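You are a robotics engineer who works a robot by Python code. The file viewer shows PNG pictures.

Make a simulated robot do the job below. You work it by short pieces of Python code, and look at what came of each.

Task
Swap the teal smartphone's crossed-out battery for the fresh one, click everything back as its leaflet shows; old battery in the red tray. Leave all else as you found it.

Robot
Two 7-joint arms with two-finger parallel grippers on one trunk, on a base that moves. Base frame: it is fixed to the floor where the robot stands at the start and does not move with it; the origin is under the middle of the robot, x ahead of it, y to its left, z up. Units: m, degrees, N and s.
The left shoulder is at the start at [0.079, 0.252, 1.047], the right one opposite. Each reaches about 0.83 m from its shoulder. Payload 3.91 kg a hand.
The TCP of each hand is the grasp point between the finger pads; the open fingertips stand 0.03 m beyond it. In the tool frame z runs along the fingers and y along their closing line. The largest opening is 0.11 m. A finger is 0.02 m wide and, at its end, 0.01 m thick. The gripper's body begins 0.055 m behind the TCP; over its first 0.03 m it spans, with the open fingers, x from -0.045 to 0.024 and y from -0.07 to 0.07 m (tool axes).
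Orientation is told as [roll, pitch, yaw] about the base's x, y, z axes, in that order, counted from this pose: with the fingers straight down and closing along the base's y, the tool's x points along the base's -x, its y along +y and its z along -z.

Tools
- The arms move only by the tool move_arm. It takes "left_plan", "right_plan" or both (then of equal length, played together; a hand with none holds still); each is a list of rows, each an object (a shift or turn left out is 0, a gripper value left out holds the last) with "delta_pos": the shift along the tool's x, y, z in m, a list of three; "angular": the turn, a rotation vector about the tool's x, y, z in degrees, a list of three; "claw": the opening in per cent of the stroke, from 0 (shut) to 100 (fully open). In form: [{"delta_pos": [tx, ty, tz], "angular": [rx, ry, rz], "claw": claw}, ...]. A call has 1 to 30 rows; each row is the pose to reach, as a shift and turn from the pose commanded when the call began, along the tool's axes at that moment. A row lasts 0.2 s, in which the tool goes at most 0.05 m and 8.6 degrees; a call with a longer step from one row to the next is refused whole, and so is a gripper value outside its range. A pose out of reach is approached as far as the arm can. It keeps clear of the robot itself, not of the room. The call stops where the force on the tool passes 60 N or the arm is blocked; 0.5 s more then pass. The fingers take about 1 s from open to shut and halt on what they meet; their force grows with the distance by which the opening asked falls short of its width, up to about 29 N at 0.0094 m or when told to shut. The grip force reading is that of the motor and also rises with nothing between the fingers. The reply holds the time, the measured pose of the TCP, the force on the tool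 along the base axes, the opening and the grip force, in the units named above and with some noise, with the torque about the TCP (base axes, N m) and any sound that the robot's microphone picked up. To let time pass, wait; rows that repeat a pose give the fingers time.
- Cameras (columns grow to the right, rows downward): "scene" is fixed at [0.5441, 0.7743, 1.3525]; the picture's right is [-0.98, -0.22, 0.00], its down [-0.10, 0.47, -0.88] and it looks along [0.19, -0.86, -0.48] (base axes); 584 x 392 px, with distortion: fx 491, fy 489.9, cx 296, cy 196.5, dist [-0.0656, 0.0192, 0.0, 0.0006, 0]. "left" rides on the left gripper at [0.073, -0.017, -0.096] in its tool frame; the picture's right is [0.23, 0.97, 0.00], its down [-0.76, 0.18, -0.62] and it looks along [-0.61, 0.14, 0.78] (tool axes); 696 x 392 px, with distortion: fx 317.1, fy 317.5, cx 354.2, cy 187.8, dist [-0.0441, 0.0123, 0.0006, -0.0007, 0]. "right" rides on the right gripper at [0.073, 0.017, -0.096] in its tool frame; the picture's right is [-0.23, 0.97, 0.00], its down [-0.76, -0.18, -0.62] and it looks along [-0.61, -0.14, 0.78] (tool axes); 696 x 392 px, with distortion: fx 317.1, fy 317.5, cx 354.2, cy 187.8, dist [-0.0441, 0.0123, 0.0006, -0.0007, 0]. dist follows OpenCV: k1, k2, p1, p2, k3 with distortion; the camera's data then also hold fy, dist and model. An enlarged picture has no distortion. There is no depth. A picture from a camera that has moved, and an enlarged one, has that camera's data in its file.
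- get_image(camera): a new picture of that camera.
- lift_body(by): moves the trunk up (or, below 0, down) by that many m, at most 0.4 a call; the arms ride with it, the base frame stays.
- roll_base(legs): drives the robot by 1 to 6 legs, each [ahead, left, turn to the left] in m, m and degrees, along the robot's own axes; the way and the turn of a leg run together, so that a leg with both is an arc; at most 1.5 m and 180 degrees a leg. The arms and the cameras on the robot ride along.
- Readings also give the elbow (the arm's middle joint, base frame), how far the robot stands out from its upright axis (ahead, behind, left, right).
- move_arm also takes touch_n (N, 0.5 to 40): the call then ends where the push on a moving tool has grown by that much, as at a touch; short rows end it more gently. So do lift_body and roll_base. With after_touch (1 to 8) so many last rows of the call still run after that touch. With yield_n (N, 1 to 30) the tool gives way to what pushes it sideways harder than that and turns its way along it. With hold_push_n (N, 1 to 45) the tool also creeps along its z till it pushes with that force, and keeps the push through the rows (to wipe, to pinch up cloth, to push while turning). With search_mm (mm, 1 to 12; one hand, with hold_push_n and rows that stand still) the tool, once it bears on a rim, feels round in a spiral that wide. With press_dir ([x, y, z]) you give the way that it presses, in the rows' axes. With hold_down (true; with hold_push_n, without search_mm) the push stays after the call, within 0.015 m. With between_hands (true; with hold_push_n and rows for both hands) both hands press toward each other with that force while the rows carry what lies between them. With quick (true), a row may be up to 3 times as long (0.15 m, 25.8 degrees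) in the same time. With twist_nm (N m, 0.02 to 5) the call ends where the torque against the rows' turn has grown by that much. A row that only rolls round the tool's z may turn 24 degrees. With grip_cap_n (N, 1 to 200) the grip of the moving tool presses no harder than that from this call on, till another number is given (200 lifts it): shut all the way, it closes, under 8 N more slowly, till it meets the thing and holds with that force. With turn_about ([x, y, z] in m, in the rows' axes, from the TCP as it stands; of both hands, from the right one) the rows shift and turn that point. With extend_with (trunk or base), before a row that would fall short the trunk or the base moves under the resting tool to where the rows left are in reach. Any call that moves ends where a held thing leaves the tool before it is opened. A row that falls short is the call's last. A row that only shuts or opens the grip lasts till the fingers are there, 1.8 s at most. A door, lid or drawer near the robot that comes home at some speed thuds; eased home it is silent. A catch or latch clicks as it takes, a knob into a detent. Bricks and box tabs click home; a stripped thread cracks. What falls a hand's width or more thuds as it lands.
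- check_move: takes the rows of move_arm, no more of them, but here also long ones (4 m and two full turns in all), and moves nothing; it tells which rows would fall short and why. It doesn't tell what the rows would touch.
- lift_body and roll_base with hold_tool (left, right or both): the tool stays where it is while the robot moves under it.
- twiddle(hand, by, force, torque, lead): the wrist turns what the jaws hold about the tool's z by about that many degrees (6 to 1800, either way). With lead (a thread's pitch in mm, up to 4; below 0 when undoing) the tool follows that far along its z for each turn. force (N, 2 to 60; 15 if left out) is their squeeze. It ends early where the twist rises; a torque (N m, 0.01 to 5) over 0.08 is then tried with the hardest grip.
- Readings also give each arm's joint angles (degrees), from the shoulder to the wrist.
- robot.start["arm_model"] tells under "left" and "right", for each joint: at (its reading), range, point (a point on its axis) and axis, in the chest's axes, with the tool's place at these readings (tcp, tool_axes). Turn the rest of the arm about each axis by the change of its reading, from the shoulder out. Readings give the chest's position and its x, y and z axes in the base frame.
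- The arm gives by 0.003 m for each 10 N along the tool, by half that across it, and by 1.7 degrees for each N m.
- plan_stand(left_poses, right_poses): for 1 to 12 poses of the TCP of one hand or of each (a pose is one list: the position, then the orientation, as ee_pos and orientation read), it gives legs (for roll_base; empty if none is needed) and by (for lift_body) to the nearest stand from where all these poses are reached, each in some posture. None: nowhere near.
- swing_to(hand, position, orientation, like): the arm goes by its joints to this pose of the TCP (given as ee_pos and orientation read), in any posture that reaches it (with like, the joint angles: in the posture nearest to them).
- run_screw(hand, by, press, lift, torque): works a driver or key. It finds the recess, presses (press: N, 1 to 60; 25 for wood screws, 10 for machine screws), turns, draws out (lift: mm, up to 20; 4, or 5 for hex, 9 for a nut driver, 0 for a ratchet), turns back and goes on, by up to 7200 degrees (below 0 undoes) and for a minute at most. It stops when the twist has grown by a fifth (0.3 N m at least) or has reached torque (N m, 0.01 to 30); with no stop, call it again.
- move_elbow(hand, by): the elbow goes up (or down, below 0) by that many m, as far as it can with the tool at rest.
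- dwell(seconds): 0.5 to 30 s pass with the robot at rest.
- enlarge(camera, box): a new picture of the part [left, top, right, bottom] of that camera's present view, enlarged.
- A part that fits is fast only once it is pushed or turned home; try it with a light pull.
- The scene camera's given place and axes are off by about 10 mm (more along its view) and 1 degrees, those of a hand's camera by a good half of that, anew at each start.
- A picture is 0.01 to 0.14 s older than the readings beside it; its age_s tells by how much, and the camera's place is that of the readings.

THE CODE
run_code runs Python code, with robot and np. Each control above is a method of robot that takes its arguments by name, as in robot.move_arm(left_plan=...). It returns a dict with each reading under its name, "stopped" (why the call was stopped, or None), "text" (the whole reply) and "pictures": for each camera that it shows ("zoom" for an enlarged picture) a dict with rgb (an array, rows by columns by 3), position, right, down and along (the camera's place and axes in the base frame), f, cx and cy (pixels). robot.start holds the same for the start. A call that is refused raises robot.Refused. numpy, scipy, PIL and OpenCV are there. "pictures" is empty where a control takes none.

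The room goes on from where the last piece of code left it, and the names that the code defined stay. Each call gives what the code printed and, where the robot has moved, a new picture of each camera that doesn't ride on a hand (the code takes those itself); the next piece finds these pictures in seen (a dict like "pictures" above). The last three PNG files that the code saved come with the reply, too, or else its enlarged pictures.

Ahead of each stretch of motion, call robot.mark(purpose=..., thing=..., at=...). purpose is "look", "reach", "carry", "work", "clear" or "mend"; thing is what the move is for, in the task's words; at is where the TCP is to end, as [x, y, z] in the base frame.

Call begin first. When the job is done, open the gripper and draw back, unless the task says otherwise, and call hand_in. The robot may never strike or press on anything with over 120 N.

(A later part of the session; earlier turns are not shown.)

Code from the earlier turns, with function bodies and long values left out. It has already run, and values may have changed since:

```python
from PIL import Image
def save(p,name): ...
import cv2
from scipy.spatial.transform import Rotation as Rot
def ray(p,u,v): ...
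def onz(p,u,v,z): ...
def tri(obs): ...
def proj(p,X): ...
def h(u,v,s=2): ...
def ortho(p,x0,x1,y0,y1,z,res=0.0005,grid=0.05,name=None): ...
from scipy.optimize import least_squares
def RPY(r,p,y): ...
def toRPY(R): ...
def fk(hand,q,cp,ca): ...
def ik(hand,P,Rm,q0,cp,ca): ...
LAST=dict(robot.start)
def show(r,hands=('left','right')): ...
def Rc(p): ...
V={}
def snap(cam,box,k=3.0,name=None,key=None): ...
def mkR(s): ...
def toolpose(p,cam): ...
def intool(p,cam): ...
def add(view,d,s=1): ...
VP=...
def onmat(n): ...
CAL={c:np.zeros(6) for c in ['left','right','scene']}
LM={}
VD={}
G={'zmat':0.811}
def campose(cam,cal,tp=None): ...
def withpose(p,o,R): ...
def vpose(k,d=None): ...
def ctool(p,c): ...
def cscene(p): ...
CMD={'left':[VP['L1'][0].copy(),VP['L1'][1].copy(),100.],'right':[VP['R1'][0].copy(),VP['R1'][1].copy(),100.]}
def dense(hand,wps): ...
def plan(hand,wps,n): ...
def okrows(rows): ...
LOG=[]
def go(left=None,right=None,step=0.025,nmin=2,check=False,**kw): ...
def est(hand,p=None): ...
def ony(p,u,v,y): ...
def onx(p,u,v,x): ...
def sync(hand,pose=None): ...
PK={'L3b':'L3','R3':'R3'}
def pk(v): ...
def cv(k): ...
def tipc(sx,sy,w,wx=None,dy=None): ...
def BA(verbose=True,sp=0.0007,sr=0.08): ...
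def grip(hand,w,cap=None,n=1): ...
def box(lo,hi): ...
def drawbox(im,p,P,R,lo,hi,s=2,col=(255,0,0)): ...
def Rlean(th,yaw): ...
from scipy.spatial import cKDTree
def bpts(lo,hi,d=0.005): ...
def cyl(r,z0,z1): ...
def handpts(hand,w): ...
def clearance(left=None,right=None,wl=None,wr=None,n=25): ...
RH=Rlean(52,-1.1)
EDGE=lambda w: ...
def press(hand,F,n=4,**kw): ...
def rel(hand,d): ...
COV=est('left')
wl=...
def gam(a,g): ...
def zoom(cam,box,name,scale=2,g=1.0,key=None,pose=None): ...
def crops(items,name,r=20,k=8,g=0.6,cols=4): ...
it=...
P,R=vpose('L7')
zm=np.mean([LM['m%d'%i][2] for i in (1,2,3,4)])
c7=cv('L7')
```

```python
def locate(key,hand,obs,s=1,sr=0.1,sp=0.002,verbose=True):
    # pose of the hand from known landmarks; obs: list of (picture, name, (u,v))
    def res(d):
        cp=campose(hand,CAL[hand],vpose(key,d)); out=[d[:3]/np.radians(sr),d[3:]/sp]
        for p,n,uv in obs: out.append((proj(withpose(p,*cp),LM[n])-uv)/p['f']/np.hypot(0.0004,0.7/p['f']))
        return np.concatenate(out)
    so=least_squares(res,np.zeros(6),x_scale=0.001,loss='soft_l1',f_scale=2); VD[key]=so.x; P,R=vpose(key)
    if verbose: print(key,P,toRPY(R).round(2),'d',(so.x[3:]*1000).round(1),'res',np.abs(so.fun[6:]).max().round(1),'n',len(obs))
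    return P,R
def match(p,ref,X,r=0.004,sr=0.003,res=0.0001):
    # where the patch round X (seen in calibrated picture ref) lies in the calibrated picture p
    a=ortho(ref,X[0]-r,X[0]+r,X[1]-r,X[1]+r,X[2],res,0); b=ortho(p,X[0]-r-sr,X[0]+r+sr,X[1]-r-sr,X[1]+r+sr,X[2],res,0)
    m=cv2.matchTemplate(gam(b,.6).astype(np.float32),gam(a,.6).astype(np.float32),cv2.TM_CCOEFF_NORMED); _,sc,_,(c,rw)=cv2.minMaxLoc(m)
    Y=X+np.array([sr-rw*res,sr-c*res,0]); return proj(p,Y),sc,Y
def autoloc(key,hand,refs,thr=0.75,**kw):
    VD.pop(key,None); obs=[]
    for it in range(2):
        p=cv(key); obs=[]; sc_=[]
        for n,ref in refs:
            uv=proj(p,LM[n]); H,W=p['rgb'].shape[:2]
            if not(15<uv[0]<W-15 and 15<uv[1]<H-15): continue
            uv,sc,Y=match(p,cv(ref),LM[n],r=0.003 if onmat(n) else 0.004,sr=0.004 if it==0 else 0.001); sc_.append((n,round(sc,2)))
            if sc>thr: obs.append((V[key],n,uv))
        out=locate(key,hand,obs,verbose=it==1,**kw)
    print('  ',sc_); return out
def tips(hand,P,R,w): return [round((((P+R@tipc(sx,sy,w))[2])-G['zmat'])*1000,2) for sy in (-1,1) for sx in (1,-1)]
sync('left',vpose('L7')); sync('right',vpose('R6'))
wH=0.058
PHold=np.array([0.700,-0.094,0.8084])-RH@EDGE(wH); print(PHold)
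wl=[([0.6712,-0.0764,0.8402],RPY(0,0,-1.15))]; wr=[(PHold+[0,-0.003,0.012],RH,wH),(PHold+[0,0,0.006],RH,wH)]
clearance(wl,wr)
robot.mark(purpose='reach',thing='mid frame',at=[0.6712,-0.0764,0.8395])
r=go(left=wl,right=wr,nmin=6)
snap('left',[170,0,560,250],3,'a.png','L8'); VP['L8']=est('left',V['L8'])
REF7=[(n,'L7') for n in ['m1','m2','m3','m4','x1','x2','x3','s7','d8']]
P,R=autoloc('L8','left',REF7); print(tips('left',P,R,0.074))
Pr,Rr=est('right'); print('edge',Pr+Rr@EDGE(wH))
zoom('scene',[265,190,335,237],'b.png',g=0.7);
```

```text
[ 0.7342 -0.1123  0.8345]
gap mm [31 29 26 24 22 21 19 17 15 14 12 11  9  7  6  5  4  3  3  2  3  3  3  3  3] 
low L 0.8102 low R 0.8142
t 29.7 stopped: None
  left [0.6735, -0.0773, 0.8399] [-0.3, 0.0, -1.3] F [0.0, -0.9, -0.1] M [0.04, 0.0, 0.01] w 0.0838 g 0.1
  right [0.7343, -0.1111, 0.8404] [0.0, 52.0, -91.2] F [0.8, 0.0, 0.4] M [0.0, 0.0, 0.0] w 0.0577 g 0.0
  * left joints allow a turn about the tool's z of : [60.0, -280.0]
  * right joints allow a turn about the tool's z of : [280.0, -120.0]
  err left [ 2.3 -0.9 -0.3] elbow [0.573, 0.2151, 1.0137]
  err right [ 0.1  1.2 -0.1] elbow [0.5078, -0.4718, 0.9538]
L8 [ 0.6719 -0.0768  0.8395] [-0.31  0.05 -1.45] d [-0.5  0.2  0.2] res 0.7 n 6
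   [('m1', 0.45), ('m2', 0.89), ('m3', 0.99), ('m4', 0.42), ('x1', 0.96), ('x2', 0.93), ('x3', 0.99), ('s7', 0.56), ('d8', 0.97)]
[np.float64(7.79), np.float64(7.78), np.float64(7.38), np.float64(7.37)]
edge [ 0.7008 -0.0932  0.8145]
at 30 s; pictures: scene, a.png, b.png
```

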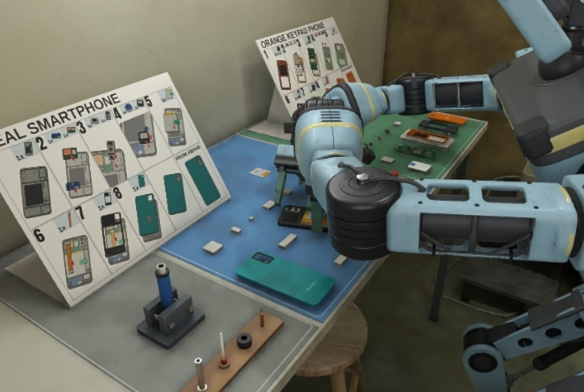

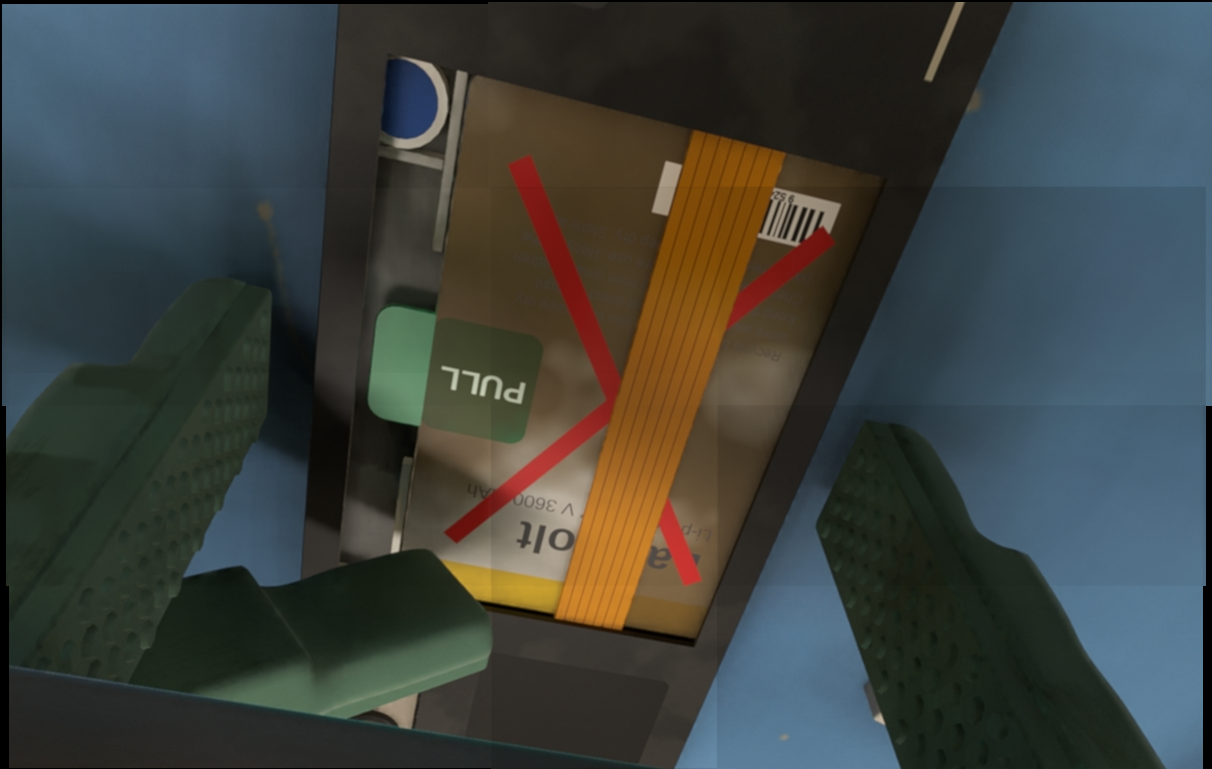

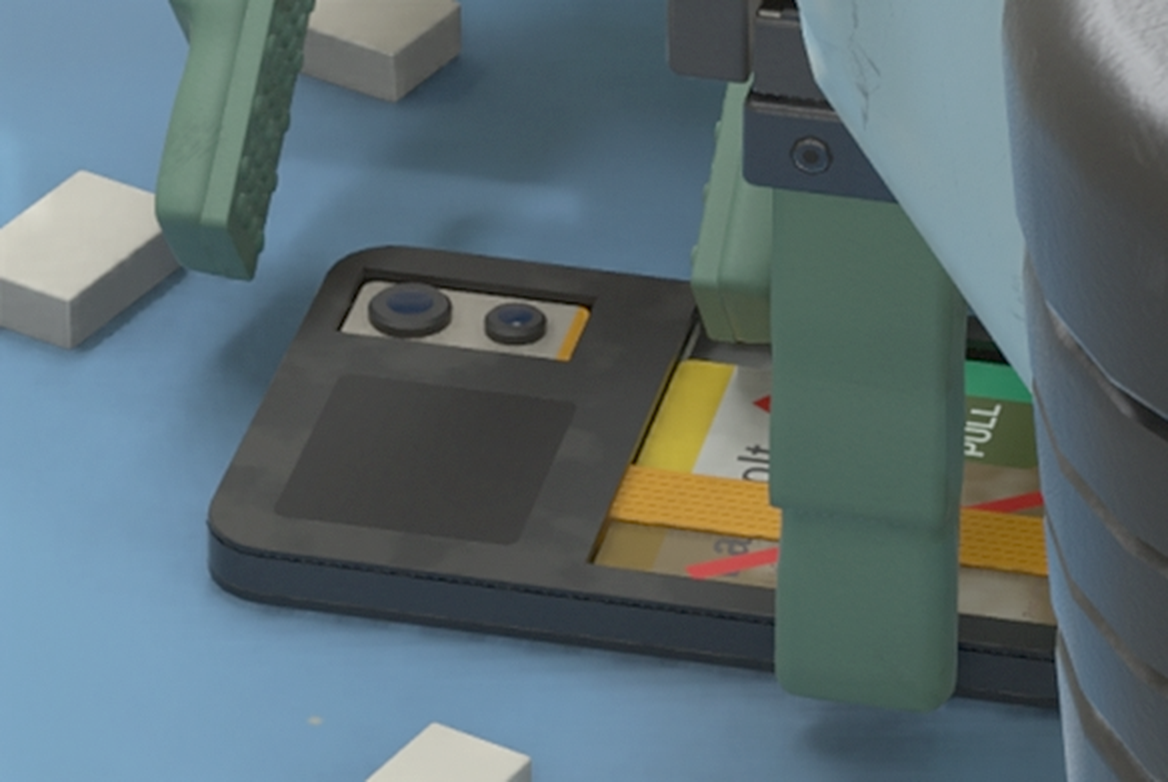

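```python
def nearest(Pl,Rl,wl,Pr,Rr,wr):
    a=handpts('left',wl); b=handpts('right',wr); A=Pl+a@Rl.T; B=Pr+b@Rr.T; d,i=cKDTree(A).query(B); j=d.argmin(); print('gap',round(d[j]*1000,1),'L tool',a[i[j]],'R tool',b[j],'at',B[j])
nearest(P,R,0.084,Pr,Rr,0.058); nearest(P,R,0.073,Pr-[0,0.001,0.008],Rr,0.058); nearest(P+[0,0,0.005],R,0.073,Pr-[0,0.001,0.008],Rr,0.058)
p=robot.get_image(camera='right')['pictures']['right']; Image.fromarray(gam(p['rgb'],.7)).resize((1392,784)).save('a.png')
p=robot.get_image(camera='left')['pictures']['left']; Image.fromarray(gam(p['rgb'],.7)).resize((1392,784)).save('b.png')
```

```text
gap 2.3 L tool [-0.0084 -0.06   -0.053 ] R tool [ 0.025 -0.056 -0.055] at [ 0.6783 -0.1384  0.8942]
gap 6.1 L tool [-0.011  -0.0525 -0.0264] R tool [ 0.014 -0.047 -0.035] at [ 0.6875 -0.1306  0.8652]
gap 6.1 L tool [-0.011  -0.0525 -0.0207] R tool [ 0.014 -0.047 -0.035] at [ 0.6875 -0.1306  0.8652]
at 30 s; pictures: a.png, b.png
```

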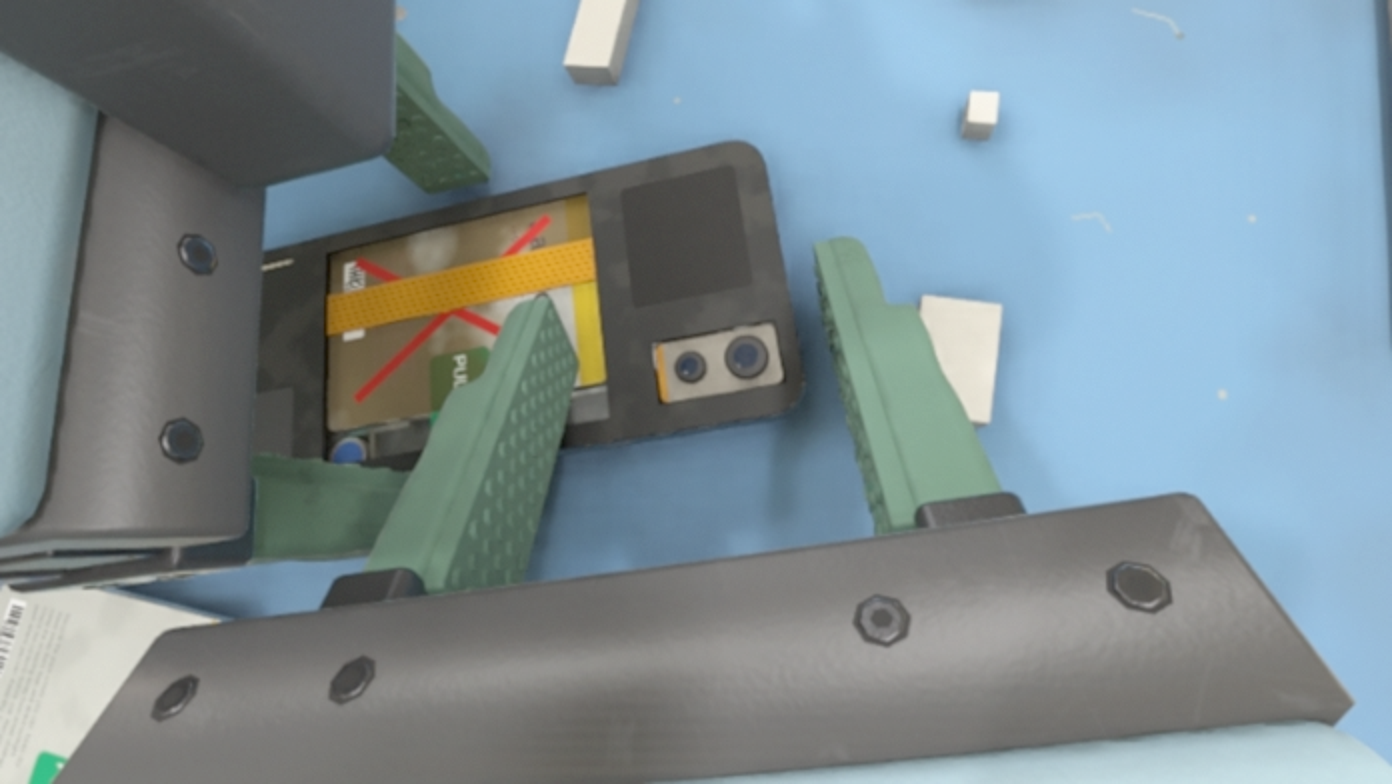

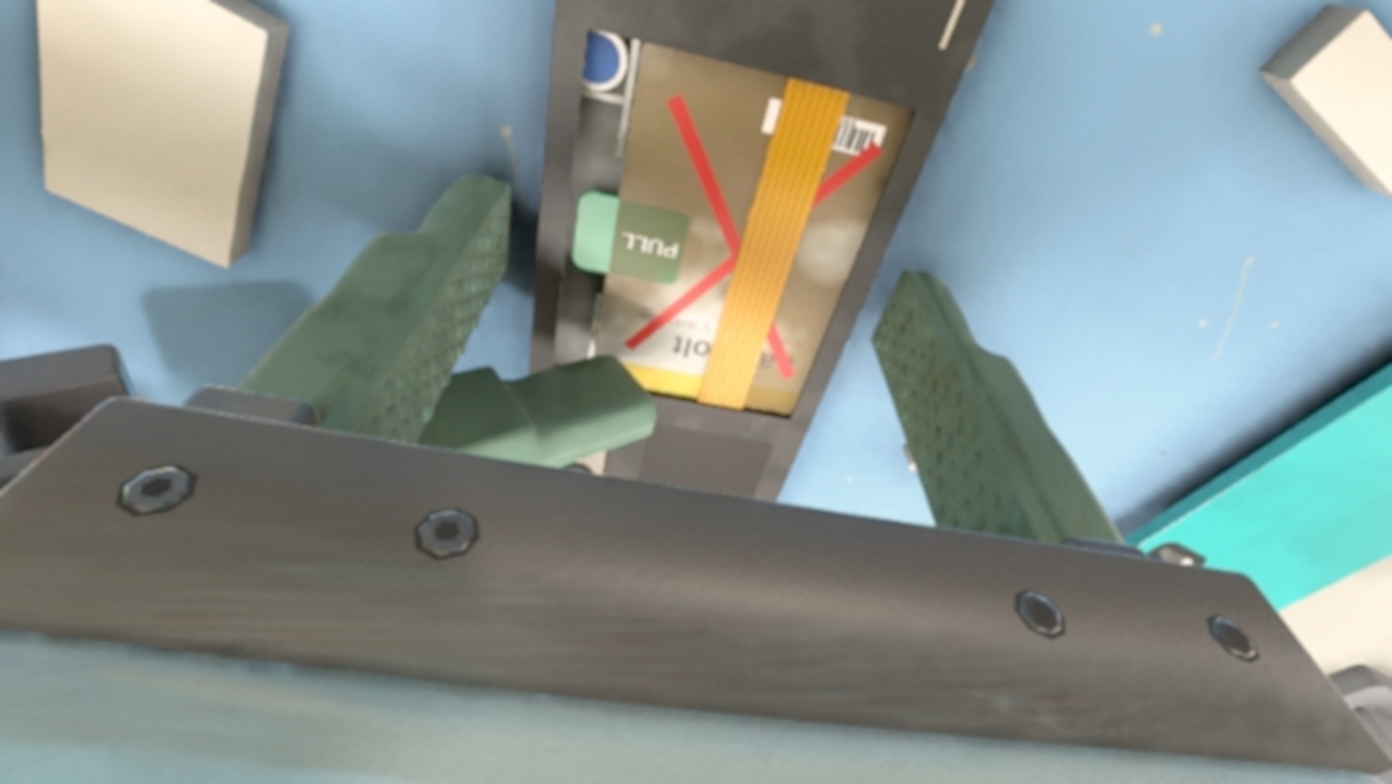

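```python
sync('left',vpose('L8')); sync('right',(Pr,Rr))
def rotb(hand,rx=0,ry=0,rz=0): return Rot.from_euler('xyz',[rx,ry,rz],degrees=True).as_matrix()@CMD[hand][1]
r=go(left=[(rel('left',[0,0,-0.0004]),rotb('left',0.15),0.078)],nmin=2)
r=grip('left',0,cap=14)
snap('left',[170,0,560,250],3,'a.png','L9'); VP['L9']=est('left',V['L9'])
P,R=autoloc('L9','left',REF7); print(tips('left',P,R,0.074))
zoom('right',[170,55,286,120],'b.png',g=0.6); zoom('left',[215,70,331,135],'c.png',g=0.6);
```

```text
t 30.5 stopped: None
  left [0.6713, -0.0776, 0.838] [-0.3, 0.1, -1.3] F [0.1, -0.3, -0.7] M [0.0, 0.02, -0.02] w 0.0781 g 0.0
  * left joints allow a turn about the tool's z of : [60.0, -280.0]
  err left [-0.6 -0.8 -1.1] elbow [0.5719, 0.2181, 1.0154]
t 31.3 stopped: None
  left [0.6713, -0.0775, 0.8381] [-0.3, 0.1, -1.3] F [0.1, 0.4, 0.4] M [0.0, 0.0, 0.03] w 0.0735 g 13.4
  * left_mean force : [0.02, -0.09, 0.24]
  * right_mean force : [0.21, -0.12, 0.4]
  * left joints allow a turn about the tool's z of : [60.0, -280.0]
L9 [ 0.6718 -0.0765  0.8386] [-0.33  0.14 -1.46] d [0.  1.6 0.2] res 1.1 n 7
   [('m1', 0.47), ('m2', 0.93), ('m3', 0.99), ('m4', 0.41), ('x1', 0.96), ('x2', 0.94), ('x3', 0.99), ('s7', 0.85), ('d8', 0.97)]
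[np.float64(6.99), np.float64(6.94), np.float64(6.55), np.float64(6.5)]
at 31 s; pictures: scene, a.png, b.png, c.png
```

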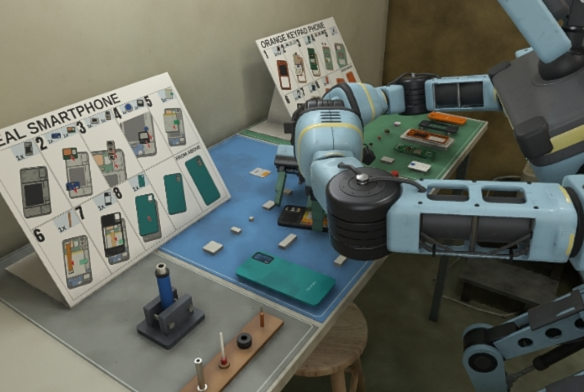

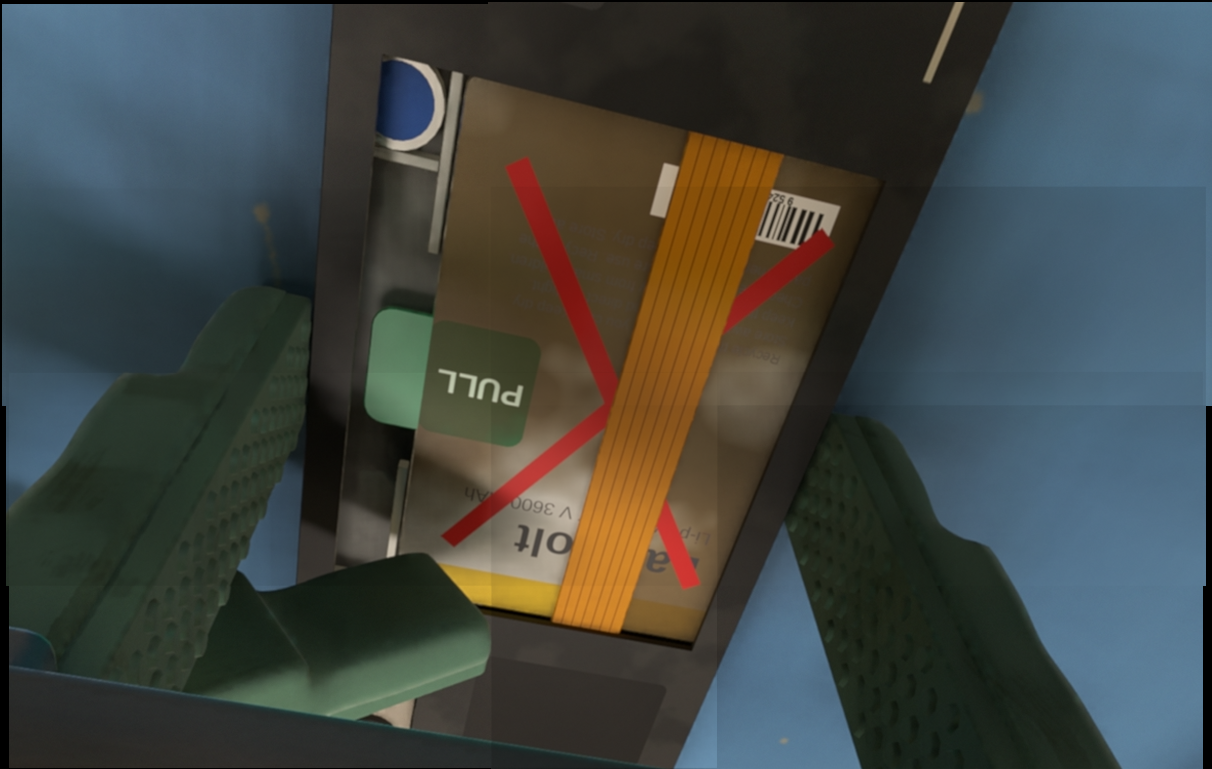

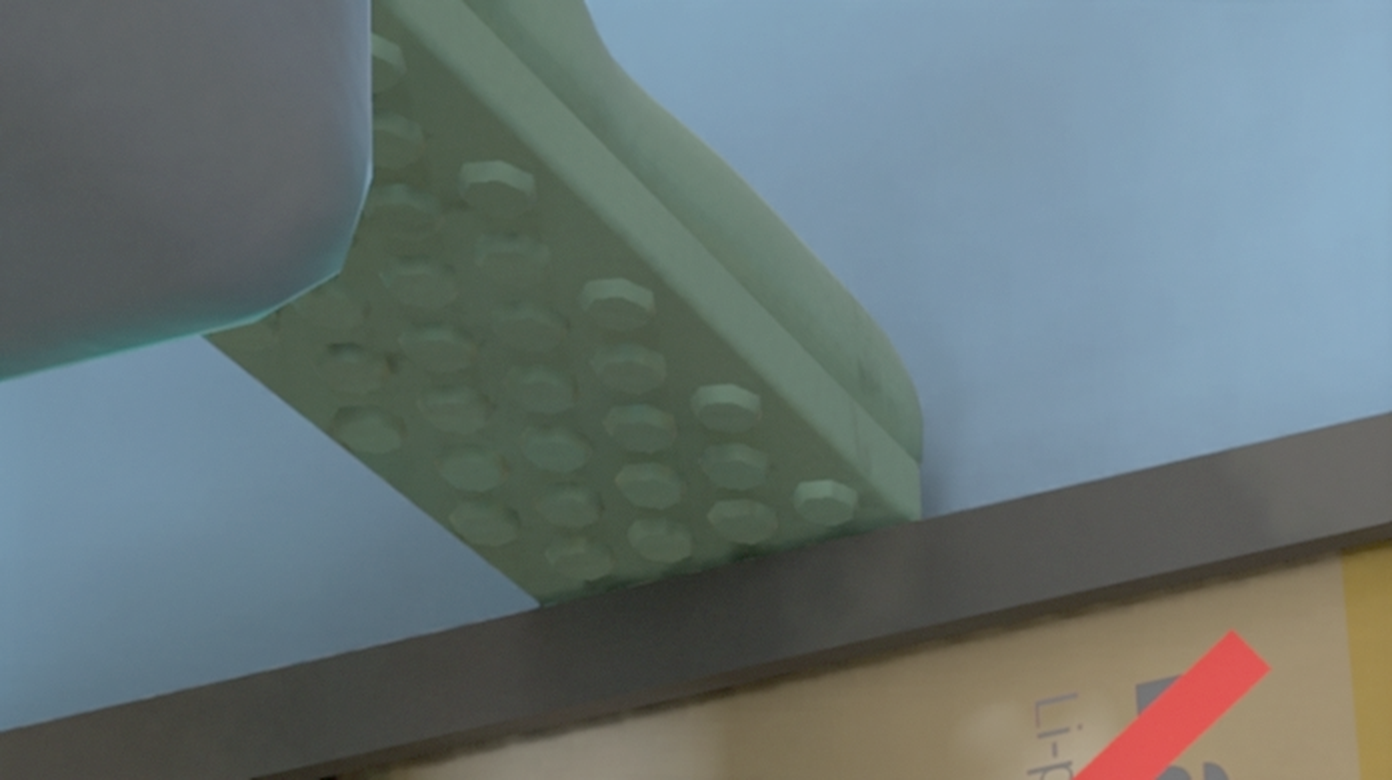

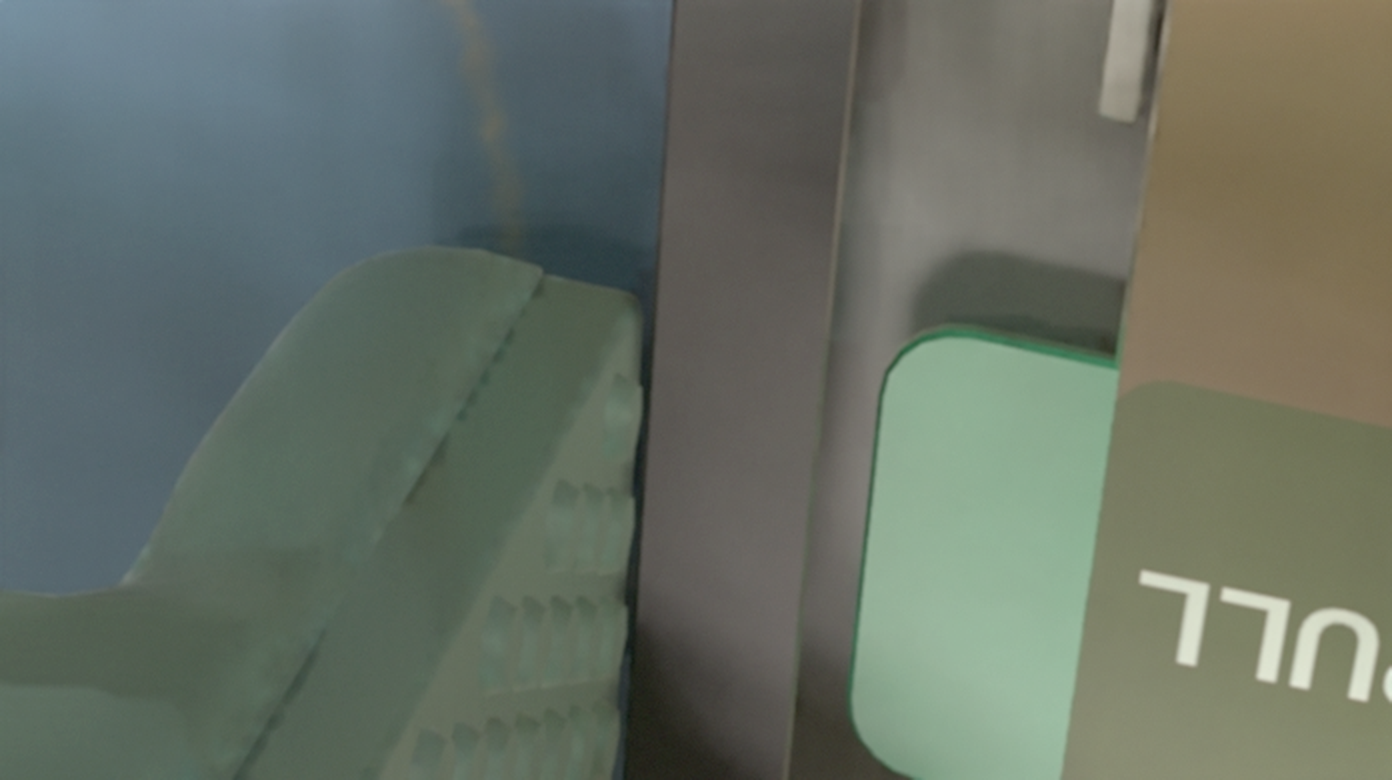

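```python
robot.mark(purpose='work',thing='hold the smartphone body down',at=[float(a) for a in PHold])
r=go(right=[(rel('right',[0,-0.001,-0.009]),None)],nmin=4,touch_n=3)
RHold=est('right')
r=press('right',20,hold_down=True)
robot.mark(purpose='work',thing='mid frame',at=[0.672,-0.0765,0.844])
sync('left',vpose('L9'))
r=go(left=[(rel('left',[0,0,0.005]),None)],nmin=8); show(r,['right'])
zoom('scene',[265,190,335,237],'a.png',g=0.7); snap('left',[170,0,560,250],2,'b.png','L10'); zoom('right',[100,50,430,240],'c.png',g=0.7);
```

```text
t 32.8 stopped: stopped in row 4 (right hand): the force on the tool changed by as much as was asked; the commanded pose now lies on the row's line, as far along as the tool got
  right [0.7335, -0.1118, 0.8353] [0.0, 51.9, -91.2] F [-0.7, -0.1, 1.3] M [-0.01, 0.03, -0.01] w 0.0577 g 0.0
  * right joints allow a turn about the tool's z of : [280.0, -120.0]
  * stopped in row 4 (right hand) : the force on the tool changed by as much as was asked; the commanded pose now lies on the row's line, as far along as the tool got
  err right [-1.4  0.8  3.7] elbow [0.5026, -0.4718, 0.9524]
t 33.8 stopped: None
  left [0.6711, -0.0775, 0.838] [-0.3, 0.0, -1.3] F [3.5, -1.3, -0.5] M [-0.01, -0.04, 0.02] w 0.0735 g 14.0
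  right [0.7353, -0.1124, 0.8338] [-0.8, 53.1, -91.8] F [0.7, 0.2, 19.0] M [0.34, 0.59, -0.03] w 0.0577 g 0.1
  * left_mean force : [1.91, -0.32, 0.2]
  * right_mean force : [0.16, -0.44, 12.53]
  * right_still pressing with : 20
  * right joints allow a turn about the tool's z of : [280.0, -120.0]
t 35.2 stopped: stopped in row 7 (left hand): the held thing left the tool; the commanded pose is now the measured one
  left [0.6722, -0.0766, 0.8433] [-0.4, -0.1, -1.3] F [0.1, -0.3, -0.2] M [-0.03, 0.04, -0.04] w 0.0594 g 0.0
  * right_still pressing with : 20
  * left joints allow a turn about the tool's z of : [60.0, -280.0]
  * stopped in row 7 (left hand) : the held thing left the tool; the commanded pose is now the measured one
  err left [ 0.4 -0.1 -0.3] elbow [0.5679, 0.218, 1.018]
t 35.2 stopped: stopped in row 7 (left hand): the held thing left the tool; the commanded pose is now the measured one
  right [0.7349, -0.1119, 0.8336] [-1.1, 53.3, -92.1] F [0.3, -0.2, 19.5] M [0.4, 0.59, -0.02] w 0.0577 g 0.0
  * right_still pressing with : 20
  * left joints allow a turn about the tool's z of : [60.0, -280.0]
  * stopped in row 7 (left hand) : the held thing left the tool; the commanded pose is now the measured one
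at 38 s; pictures: scene, a.png, b.png, c.png
```

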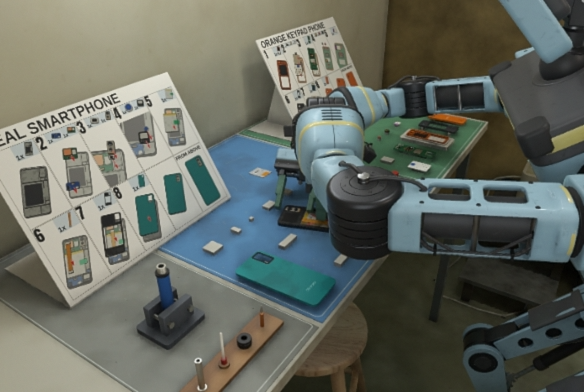

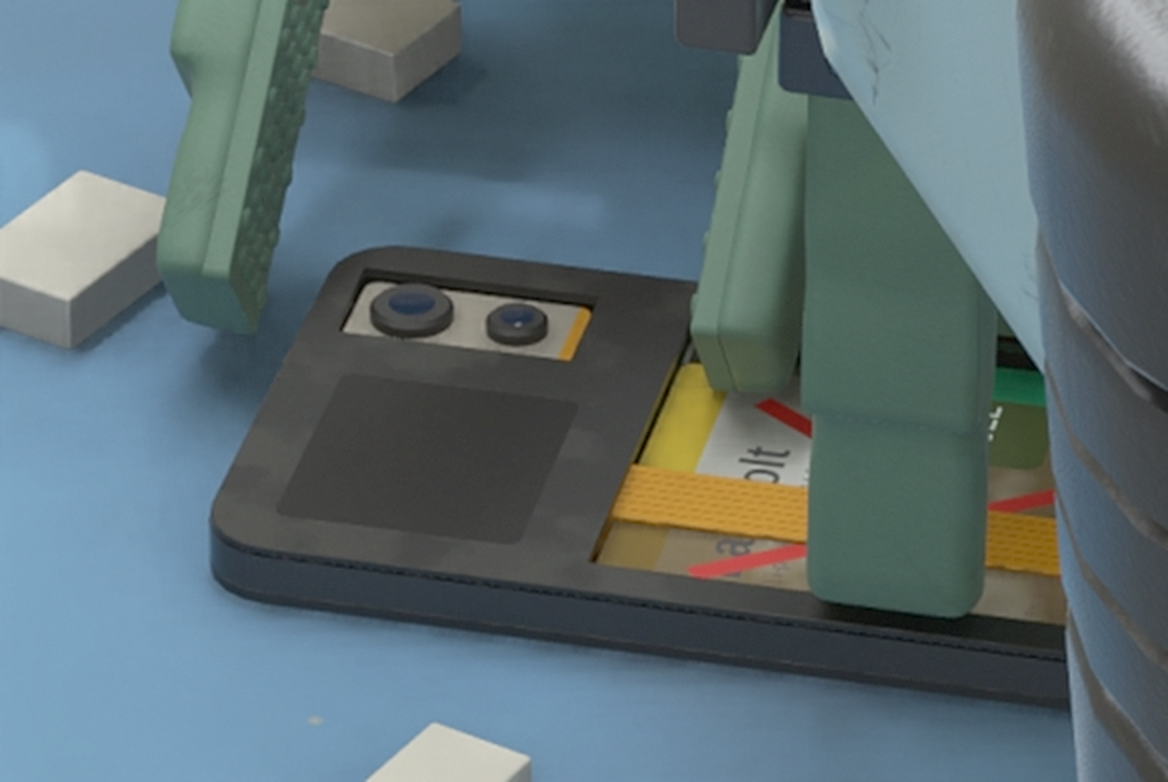

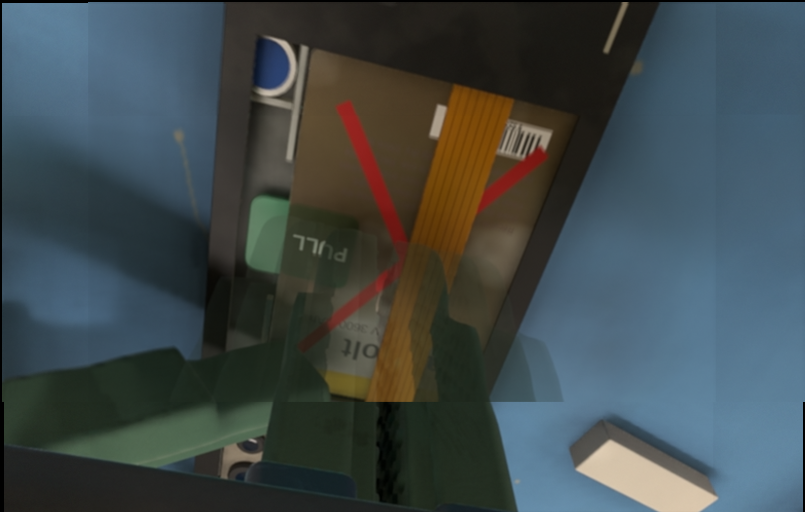

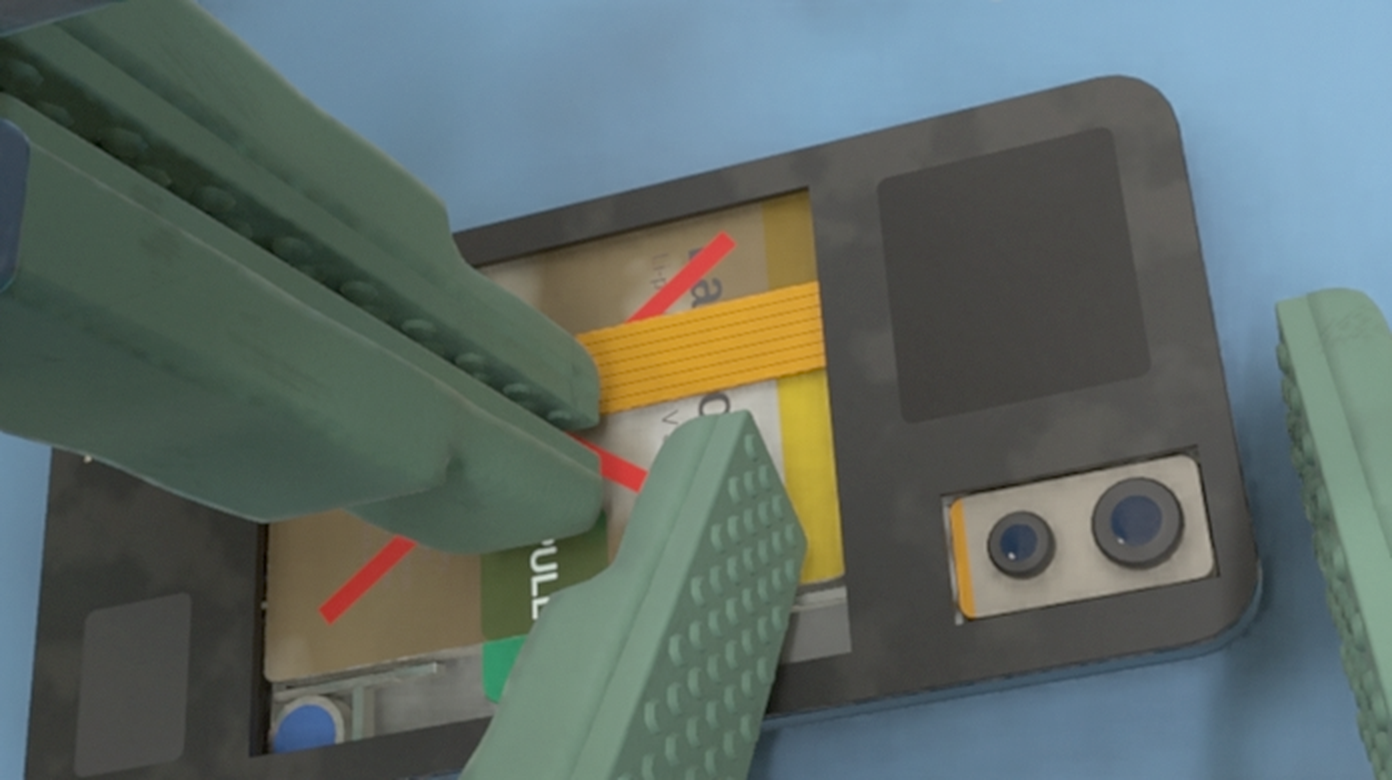

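```python
robot.mark(purpose='mend',thing='mid frame',at=[0.672,-0.0764,0.8393])
CMD['left'][2]=0
r=grip('left',0.080,cap=200)
snap('left',[170,0,560,250],3,None,'L10'); VP['L10']=est('left',V['L10'])
REF7b=[x for x in REF7 if x[0][0] in 'mx']
P,R=autoloc('L10','left',REF7b); print(tips('left',P,R,0.074))
sync('left',(P,R))
r=go(left=[([0.6720,-0.0764,0.8399],RPY(0,0,-1.2))],nmin=3)
snap('left',[170,0,560,250],3,'a.png','L11'); VP['L11']=est('left',V['L11'])
P,R=autoloc('L11','left',REF7b); print(tips('left',P,R,0.074))
```

```text
t 39.3 stopped: None
  left [0.6722, -0.0767, 0.8423] [-0.1, 0.0, -1.4] F [-0.4, 0.3, -0.5] M [0.01, -0.02, 0.01] w 0.08 g 0.1
  * left_mean force : [0.0, 0.0, 0.07]
  * right_mean force : [0.11, -0.08, 19.59]
  * right_still pressing with : 20
  * left joints allow a turn about the tool's z of : [60.0, -280.0]
L10 [ 0.672  -0.0767  0.8435] [-0.15  0.02 -1.43] d [0.2 0.8 1. ] res 0.8 n 4
   [('m1', 0.7), ('m2', 0.95), ('m3', 0.99), ('m4', -0.03), ('x1', 0.96), ('x2', 0.6), ('x3', 0.99)]
[np.float64(11.69), np.float64(11.68), np.float64(11.5), np.float64(11.49)]
t 39.9 stopped: None
  left [0.673, -0.0768, 0.8409] [-0.1, 0.0, -1.4] F [-0.2, -0.3, 1.1] M [0.01, -0.01, 0.0] w 0.08 g 0.1
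  * right_still pressing with : 20
  * left joints allow a turn about the tool's z of : [60.0, -280.0]
  err left [ 1.  -0.4  1. ] elbow [0.5707, 0.2147, 1.0167]
L11 [ 0.6732 -0.0757  0.8406] [-0.15 -0.02 -1.34] d [ 0.3  1.4 -0.5] res 11.1 n 5
   [('m1', 0.9), ('m2', 0.95), ('m3', 0.99), ('m4', -0.05), ('x1', 0.96), ('x2', 0.62), ('x3', 0.99)]
[np.float64(8.8), np.float64(8.8), np.float64(8.6), np.float64(8.61)]
at 40 s; pictures: scene, a.png
```

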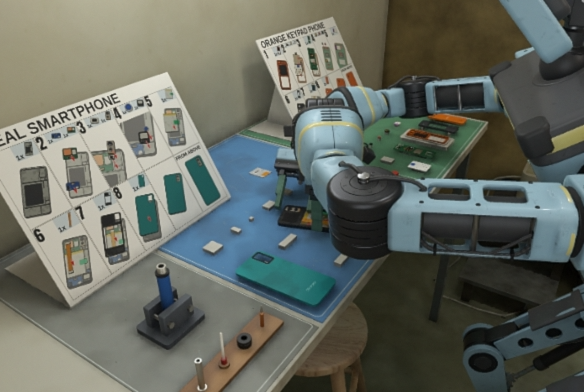

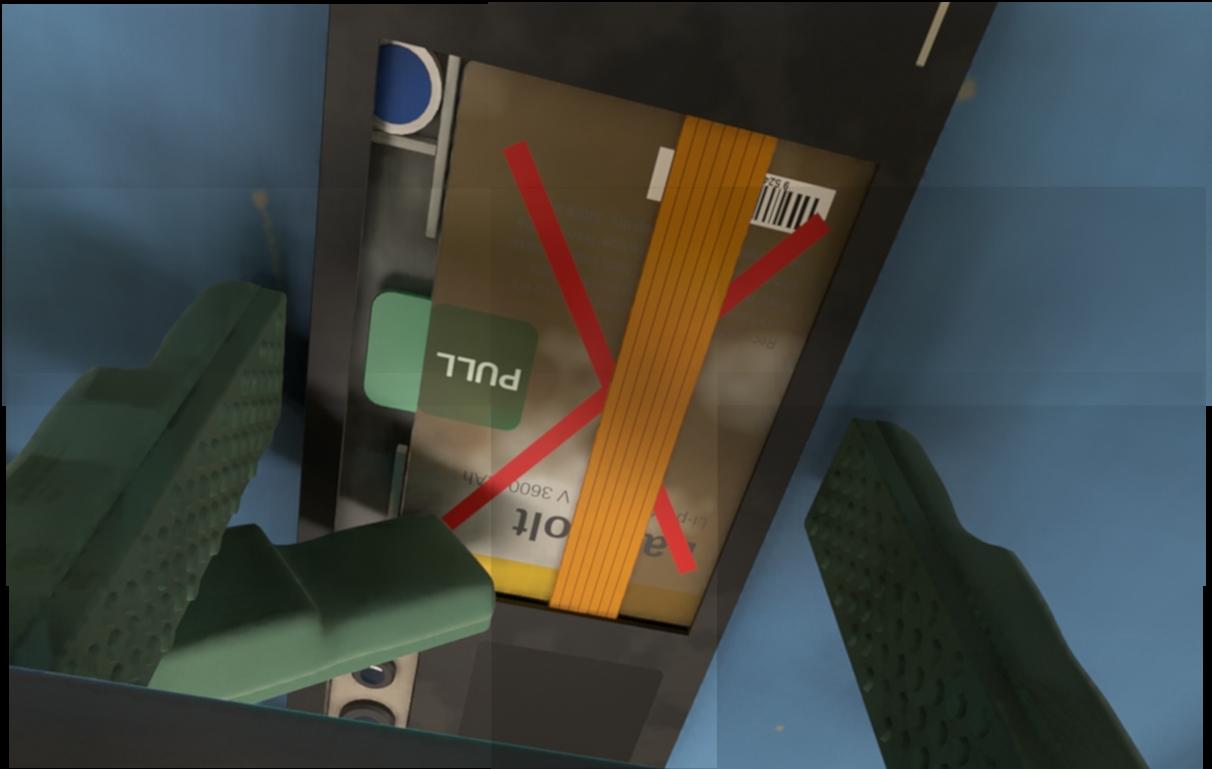

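```python
zb=np.mean([LM[n][2] for n in ['x1','x2','x2b','x3','x3b']])
LM['p1']=onz(cv('L7'),480,348,zb); LM['p2']=onz(cv('L7'),795,190,zb)
REF7b=[(n,'L7') for n in ['m2','m3','x1','x3','p1','p2']]
P,R=autoloc('L11','left',REF7b); print(tips('left',P,R,0.074)); sync('left',(P,R))
r=go(left=[([P[0]-0.0003,-0.0762,G['zmat']+0.03+0.0074],None)],nmin=2)
snap('left',[170,0,560,250],3,None,'L12'); VP['L12']=est('left',V['L12'])
P,R=autoloc('L12','left',REF7b); print(tips('left',P,R,0.074))
```

```text
L11 [ 0.673  -0.0759  0.841 ] [-0.14 -0.02 -1.35] d [ 0.   1.2 -0.1] res 1.8 n 6
   [('m2', 0.95), ('m3', 0.99), ('x1', 0.96), ('x3', 0.99), ('p1', 0.97), ('p2', 0.99)]
[np.float64(9.18), np.float64(9.19), np.float64(8.99), np.float64(9.0)]
t 40.8 stopped: None
  left [0.672, -0.0757, 0.839] [-0.1, 0.0, -1.4] F [-0.2, -0.8, 0.1] M [0.03, -0.01, 0.0] w 0.08 g 0.0
  * right_still pressing with : 20
  * left joints allow a turn about the tool's z of : [60.0, -280.0]
  err left [-0.7  0.5 -0.3] elbow [0.5723, 0.2163, 1.0136]
L12 [ 0.6716 -0.0764  0.8393] [-0.2  -0.02 -1.37] d [-0.1  0.1  0.5] res 1.8 n 6
   [('m2', 0.92), ('m3', 0.98), ('x1', 0.97), ('x3', 0.99), ('p1', 0.98), ('p2', 0.99)]
[np.float64(7.55), np.float64(7.56), np.float64(7.29), np.float64(7.3)]
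at 41 s; pictures: scene, 200_zoom.png, 201_zoom.png, 202_zoom.png
```

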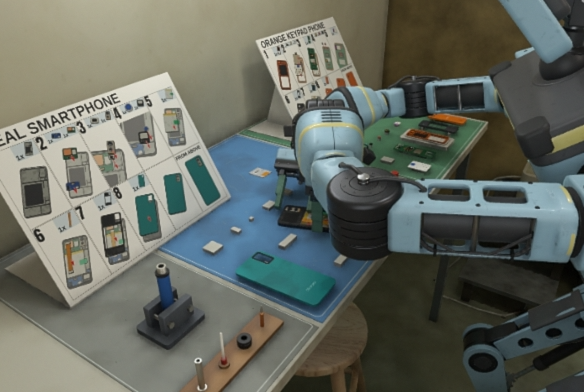

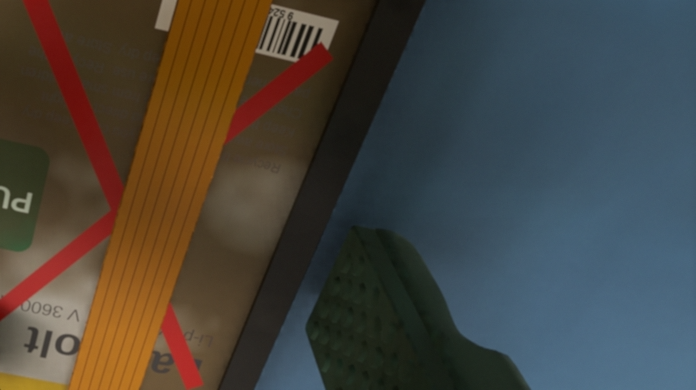

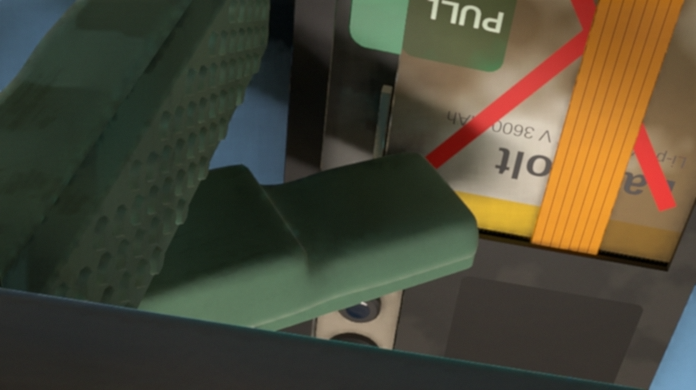

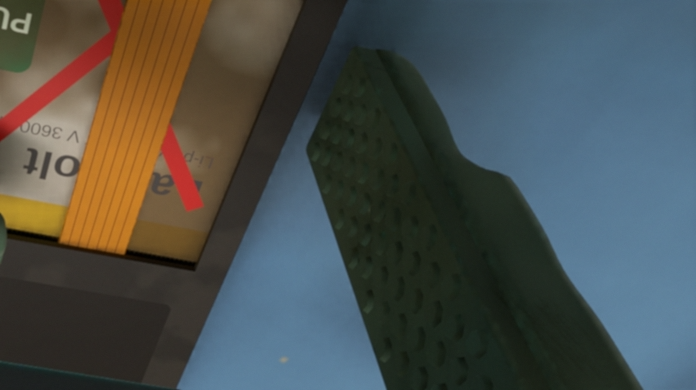

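```python
robot.mark(purpose='work',thing='mid frame',at=[0.672,-0.0764,0.845])
r=press('right',26,n=3,hold_down=True)
r=grip('left',0.062)
sync('left',vpose('L12'))
r=go(left=[(rel('left',[0,0,0.0025]),None)],nmin=4); show(r,['right'])
zoom('scene',[265,190,335,237],'a.png',g=0.6); zoom('right',[170,55,286,120],'b.png',g=0.6); zoom('left',[215,70,331,135],'c.png',g=0.6);
```

```text
t 41.5 stopped: None
  left [0.6716, -0.0758, 0.8391] [-0.1, 0.0, -1.4] F [-0.3, -0.1, -0.6] M [-0.04, -0.03, 0.01] w 0.08 g 0.0
  right [0.7354, -0.1121, 0.8333] [-1.1, 53.6, -92.2] F [-0.1, 0.7, 26.7] M [0.51, 0.8, 0.04] w 0.0578 g 0.1
  * left_mean force : [0.06, -0.11, 0.19]
  * right_mean force : [0.19, -0.12, 22.97]
  * right_still pressing with : 26
  * right joints allow a turn about the tool's z of : [280.0, -120.0]
t 42.1 stopped: None
  left [0.6721, -0.0755, 0.8391] [-0.3, -0.1, -0.9] F [-0.4, -1.2, 0.7] M [-0.14, 0.0, -0.05] w 0.0728 g 28.5
  * left_mean force : [-0.5, -0.24, 0.15]
  * right_mean force : [0.38, 0.12, 25.61]
  * right_still pressing with : 26
  * left joints allow a turn about the tool's z of : [60.0, -280.0]
t 43.4 stopped: stopped in row 4 (left hand): the held thing left the tool; the commanded pose is now the measured one
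  left [0.6735, -0.0774, 0.8411] [-0.3, -0.1, -0.9] F [0.0, 0.2, 0.0] M [0.02, -0.02, 0.02] w 0.0625 g 0.0
  * right_still pressing with : 26
  * left joints allow a turn about the tool's z of : [60.0, -280.0]
  * stopped in row 4 (left hand) : the held thing left the tool; the commanded pose is now the measured one
  err left [ 1.9 -1.  -0.7] elbow [0.5693, 0.2142, 1.0156]
t 43.4 stopped: stopped in row 4 (left hand): the held thing left the tool; the commanded pose is now the measured one
  right [0.7348, -0.1122, 0.8328] [-1.4, 53.7, -92.3] F [0.3, 0.0, 25.9] M [0.49, 0.78, -0.02] w 0.058 g 0.2
  * right_still pressing with : 26
  * left joints allow a turn about the tool's z of : [60.0, -280.0]
  * stopped in row 4 (left hand) : the held thing left the tool; the commanded pose is now the measured one
at 43 s; pictures: scene, a.png, b.png, c.png
```

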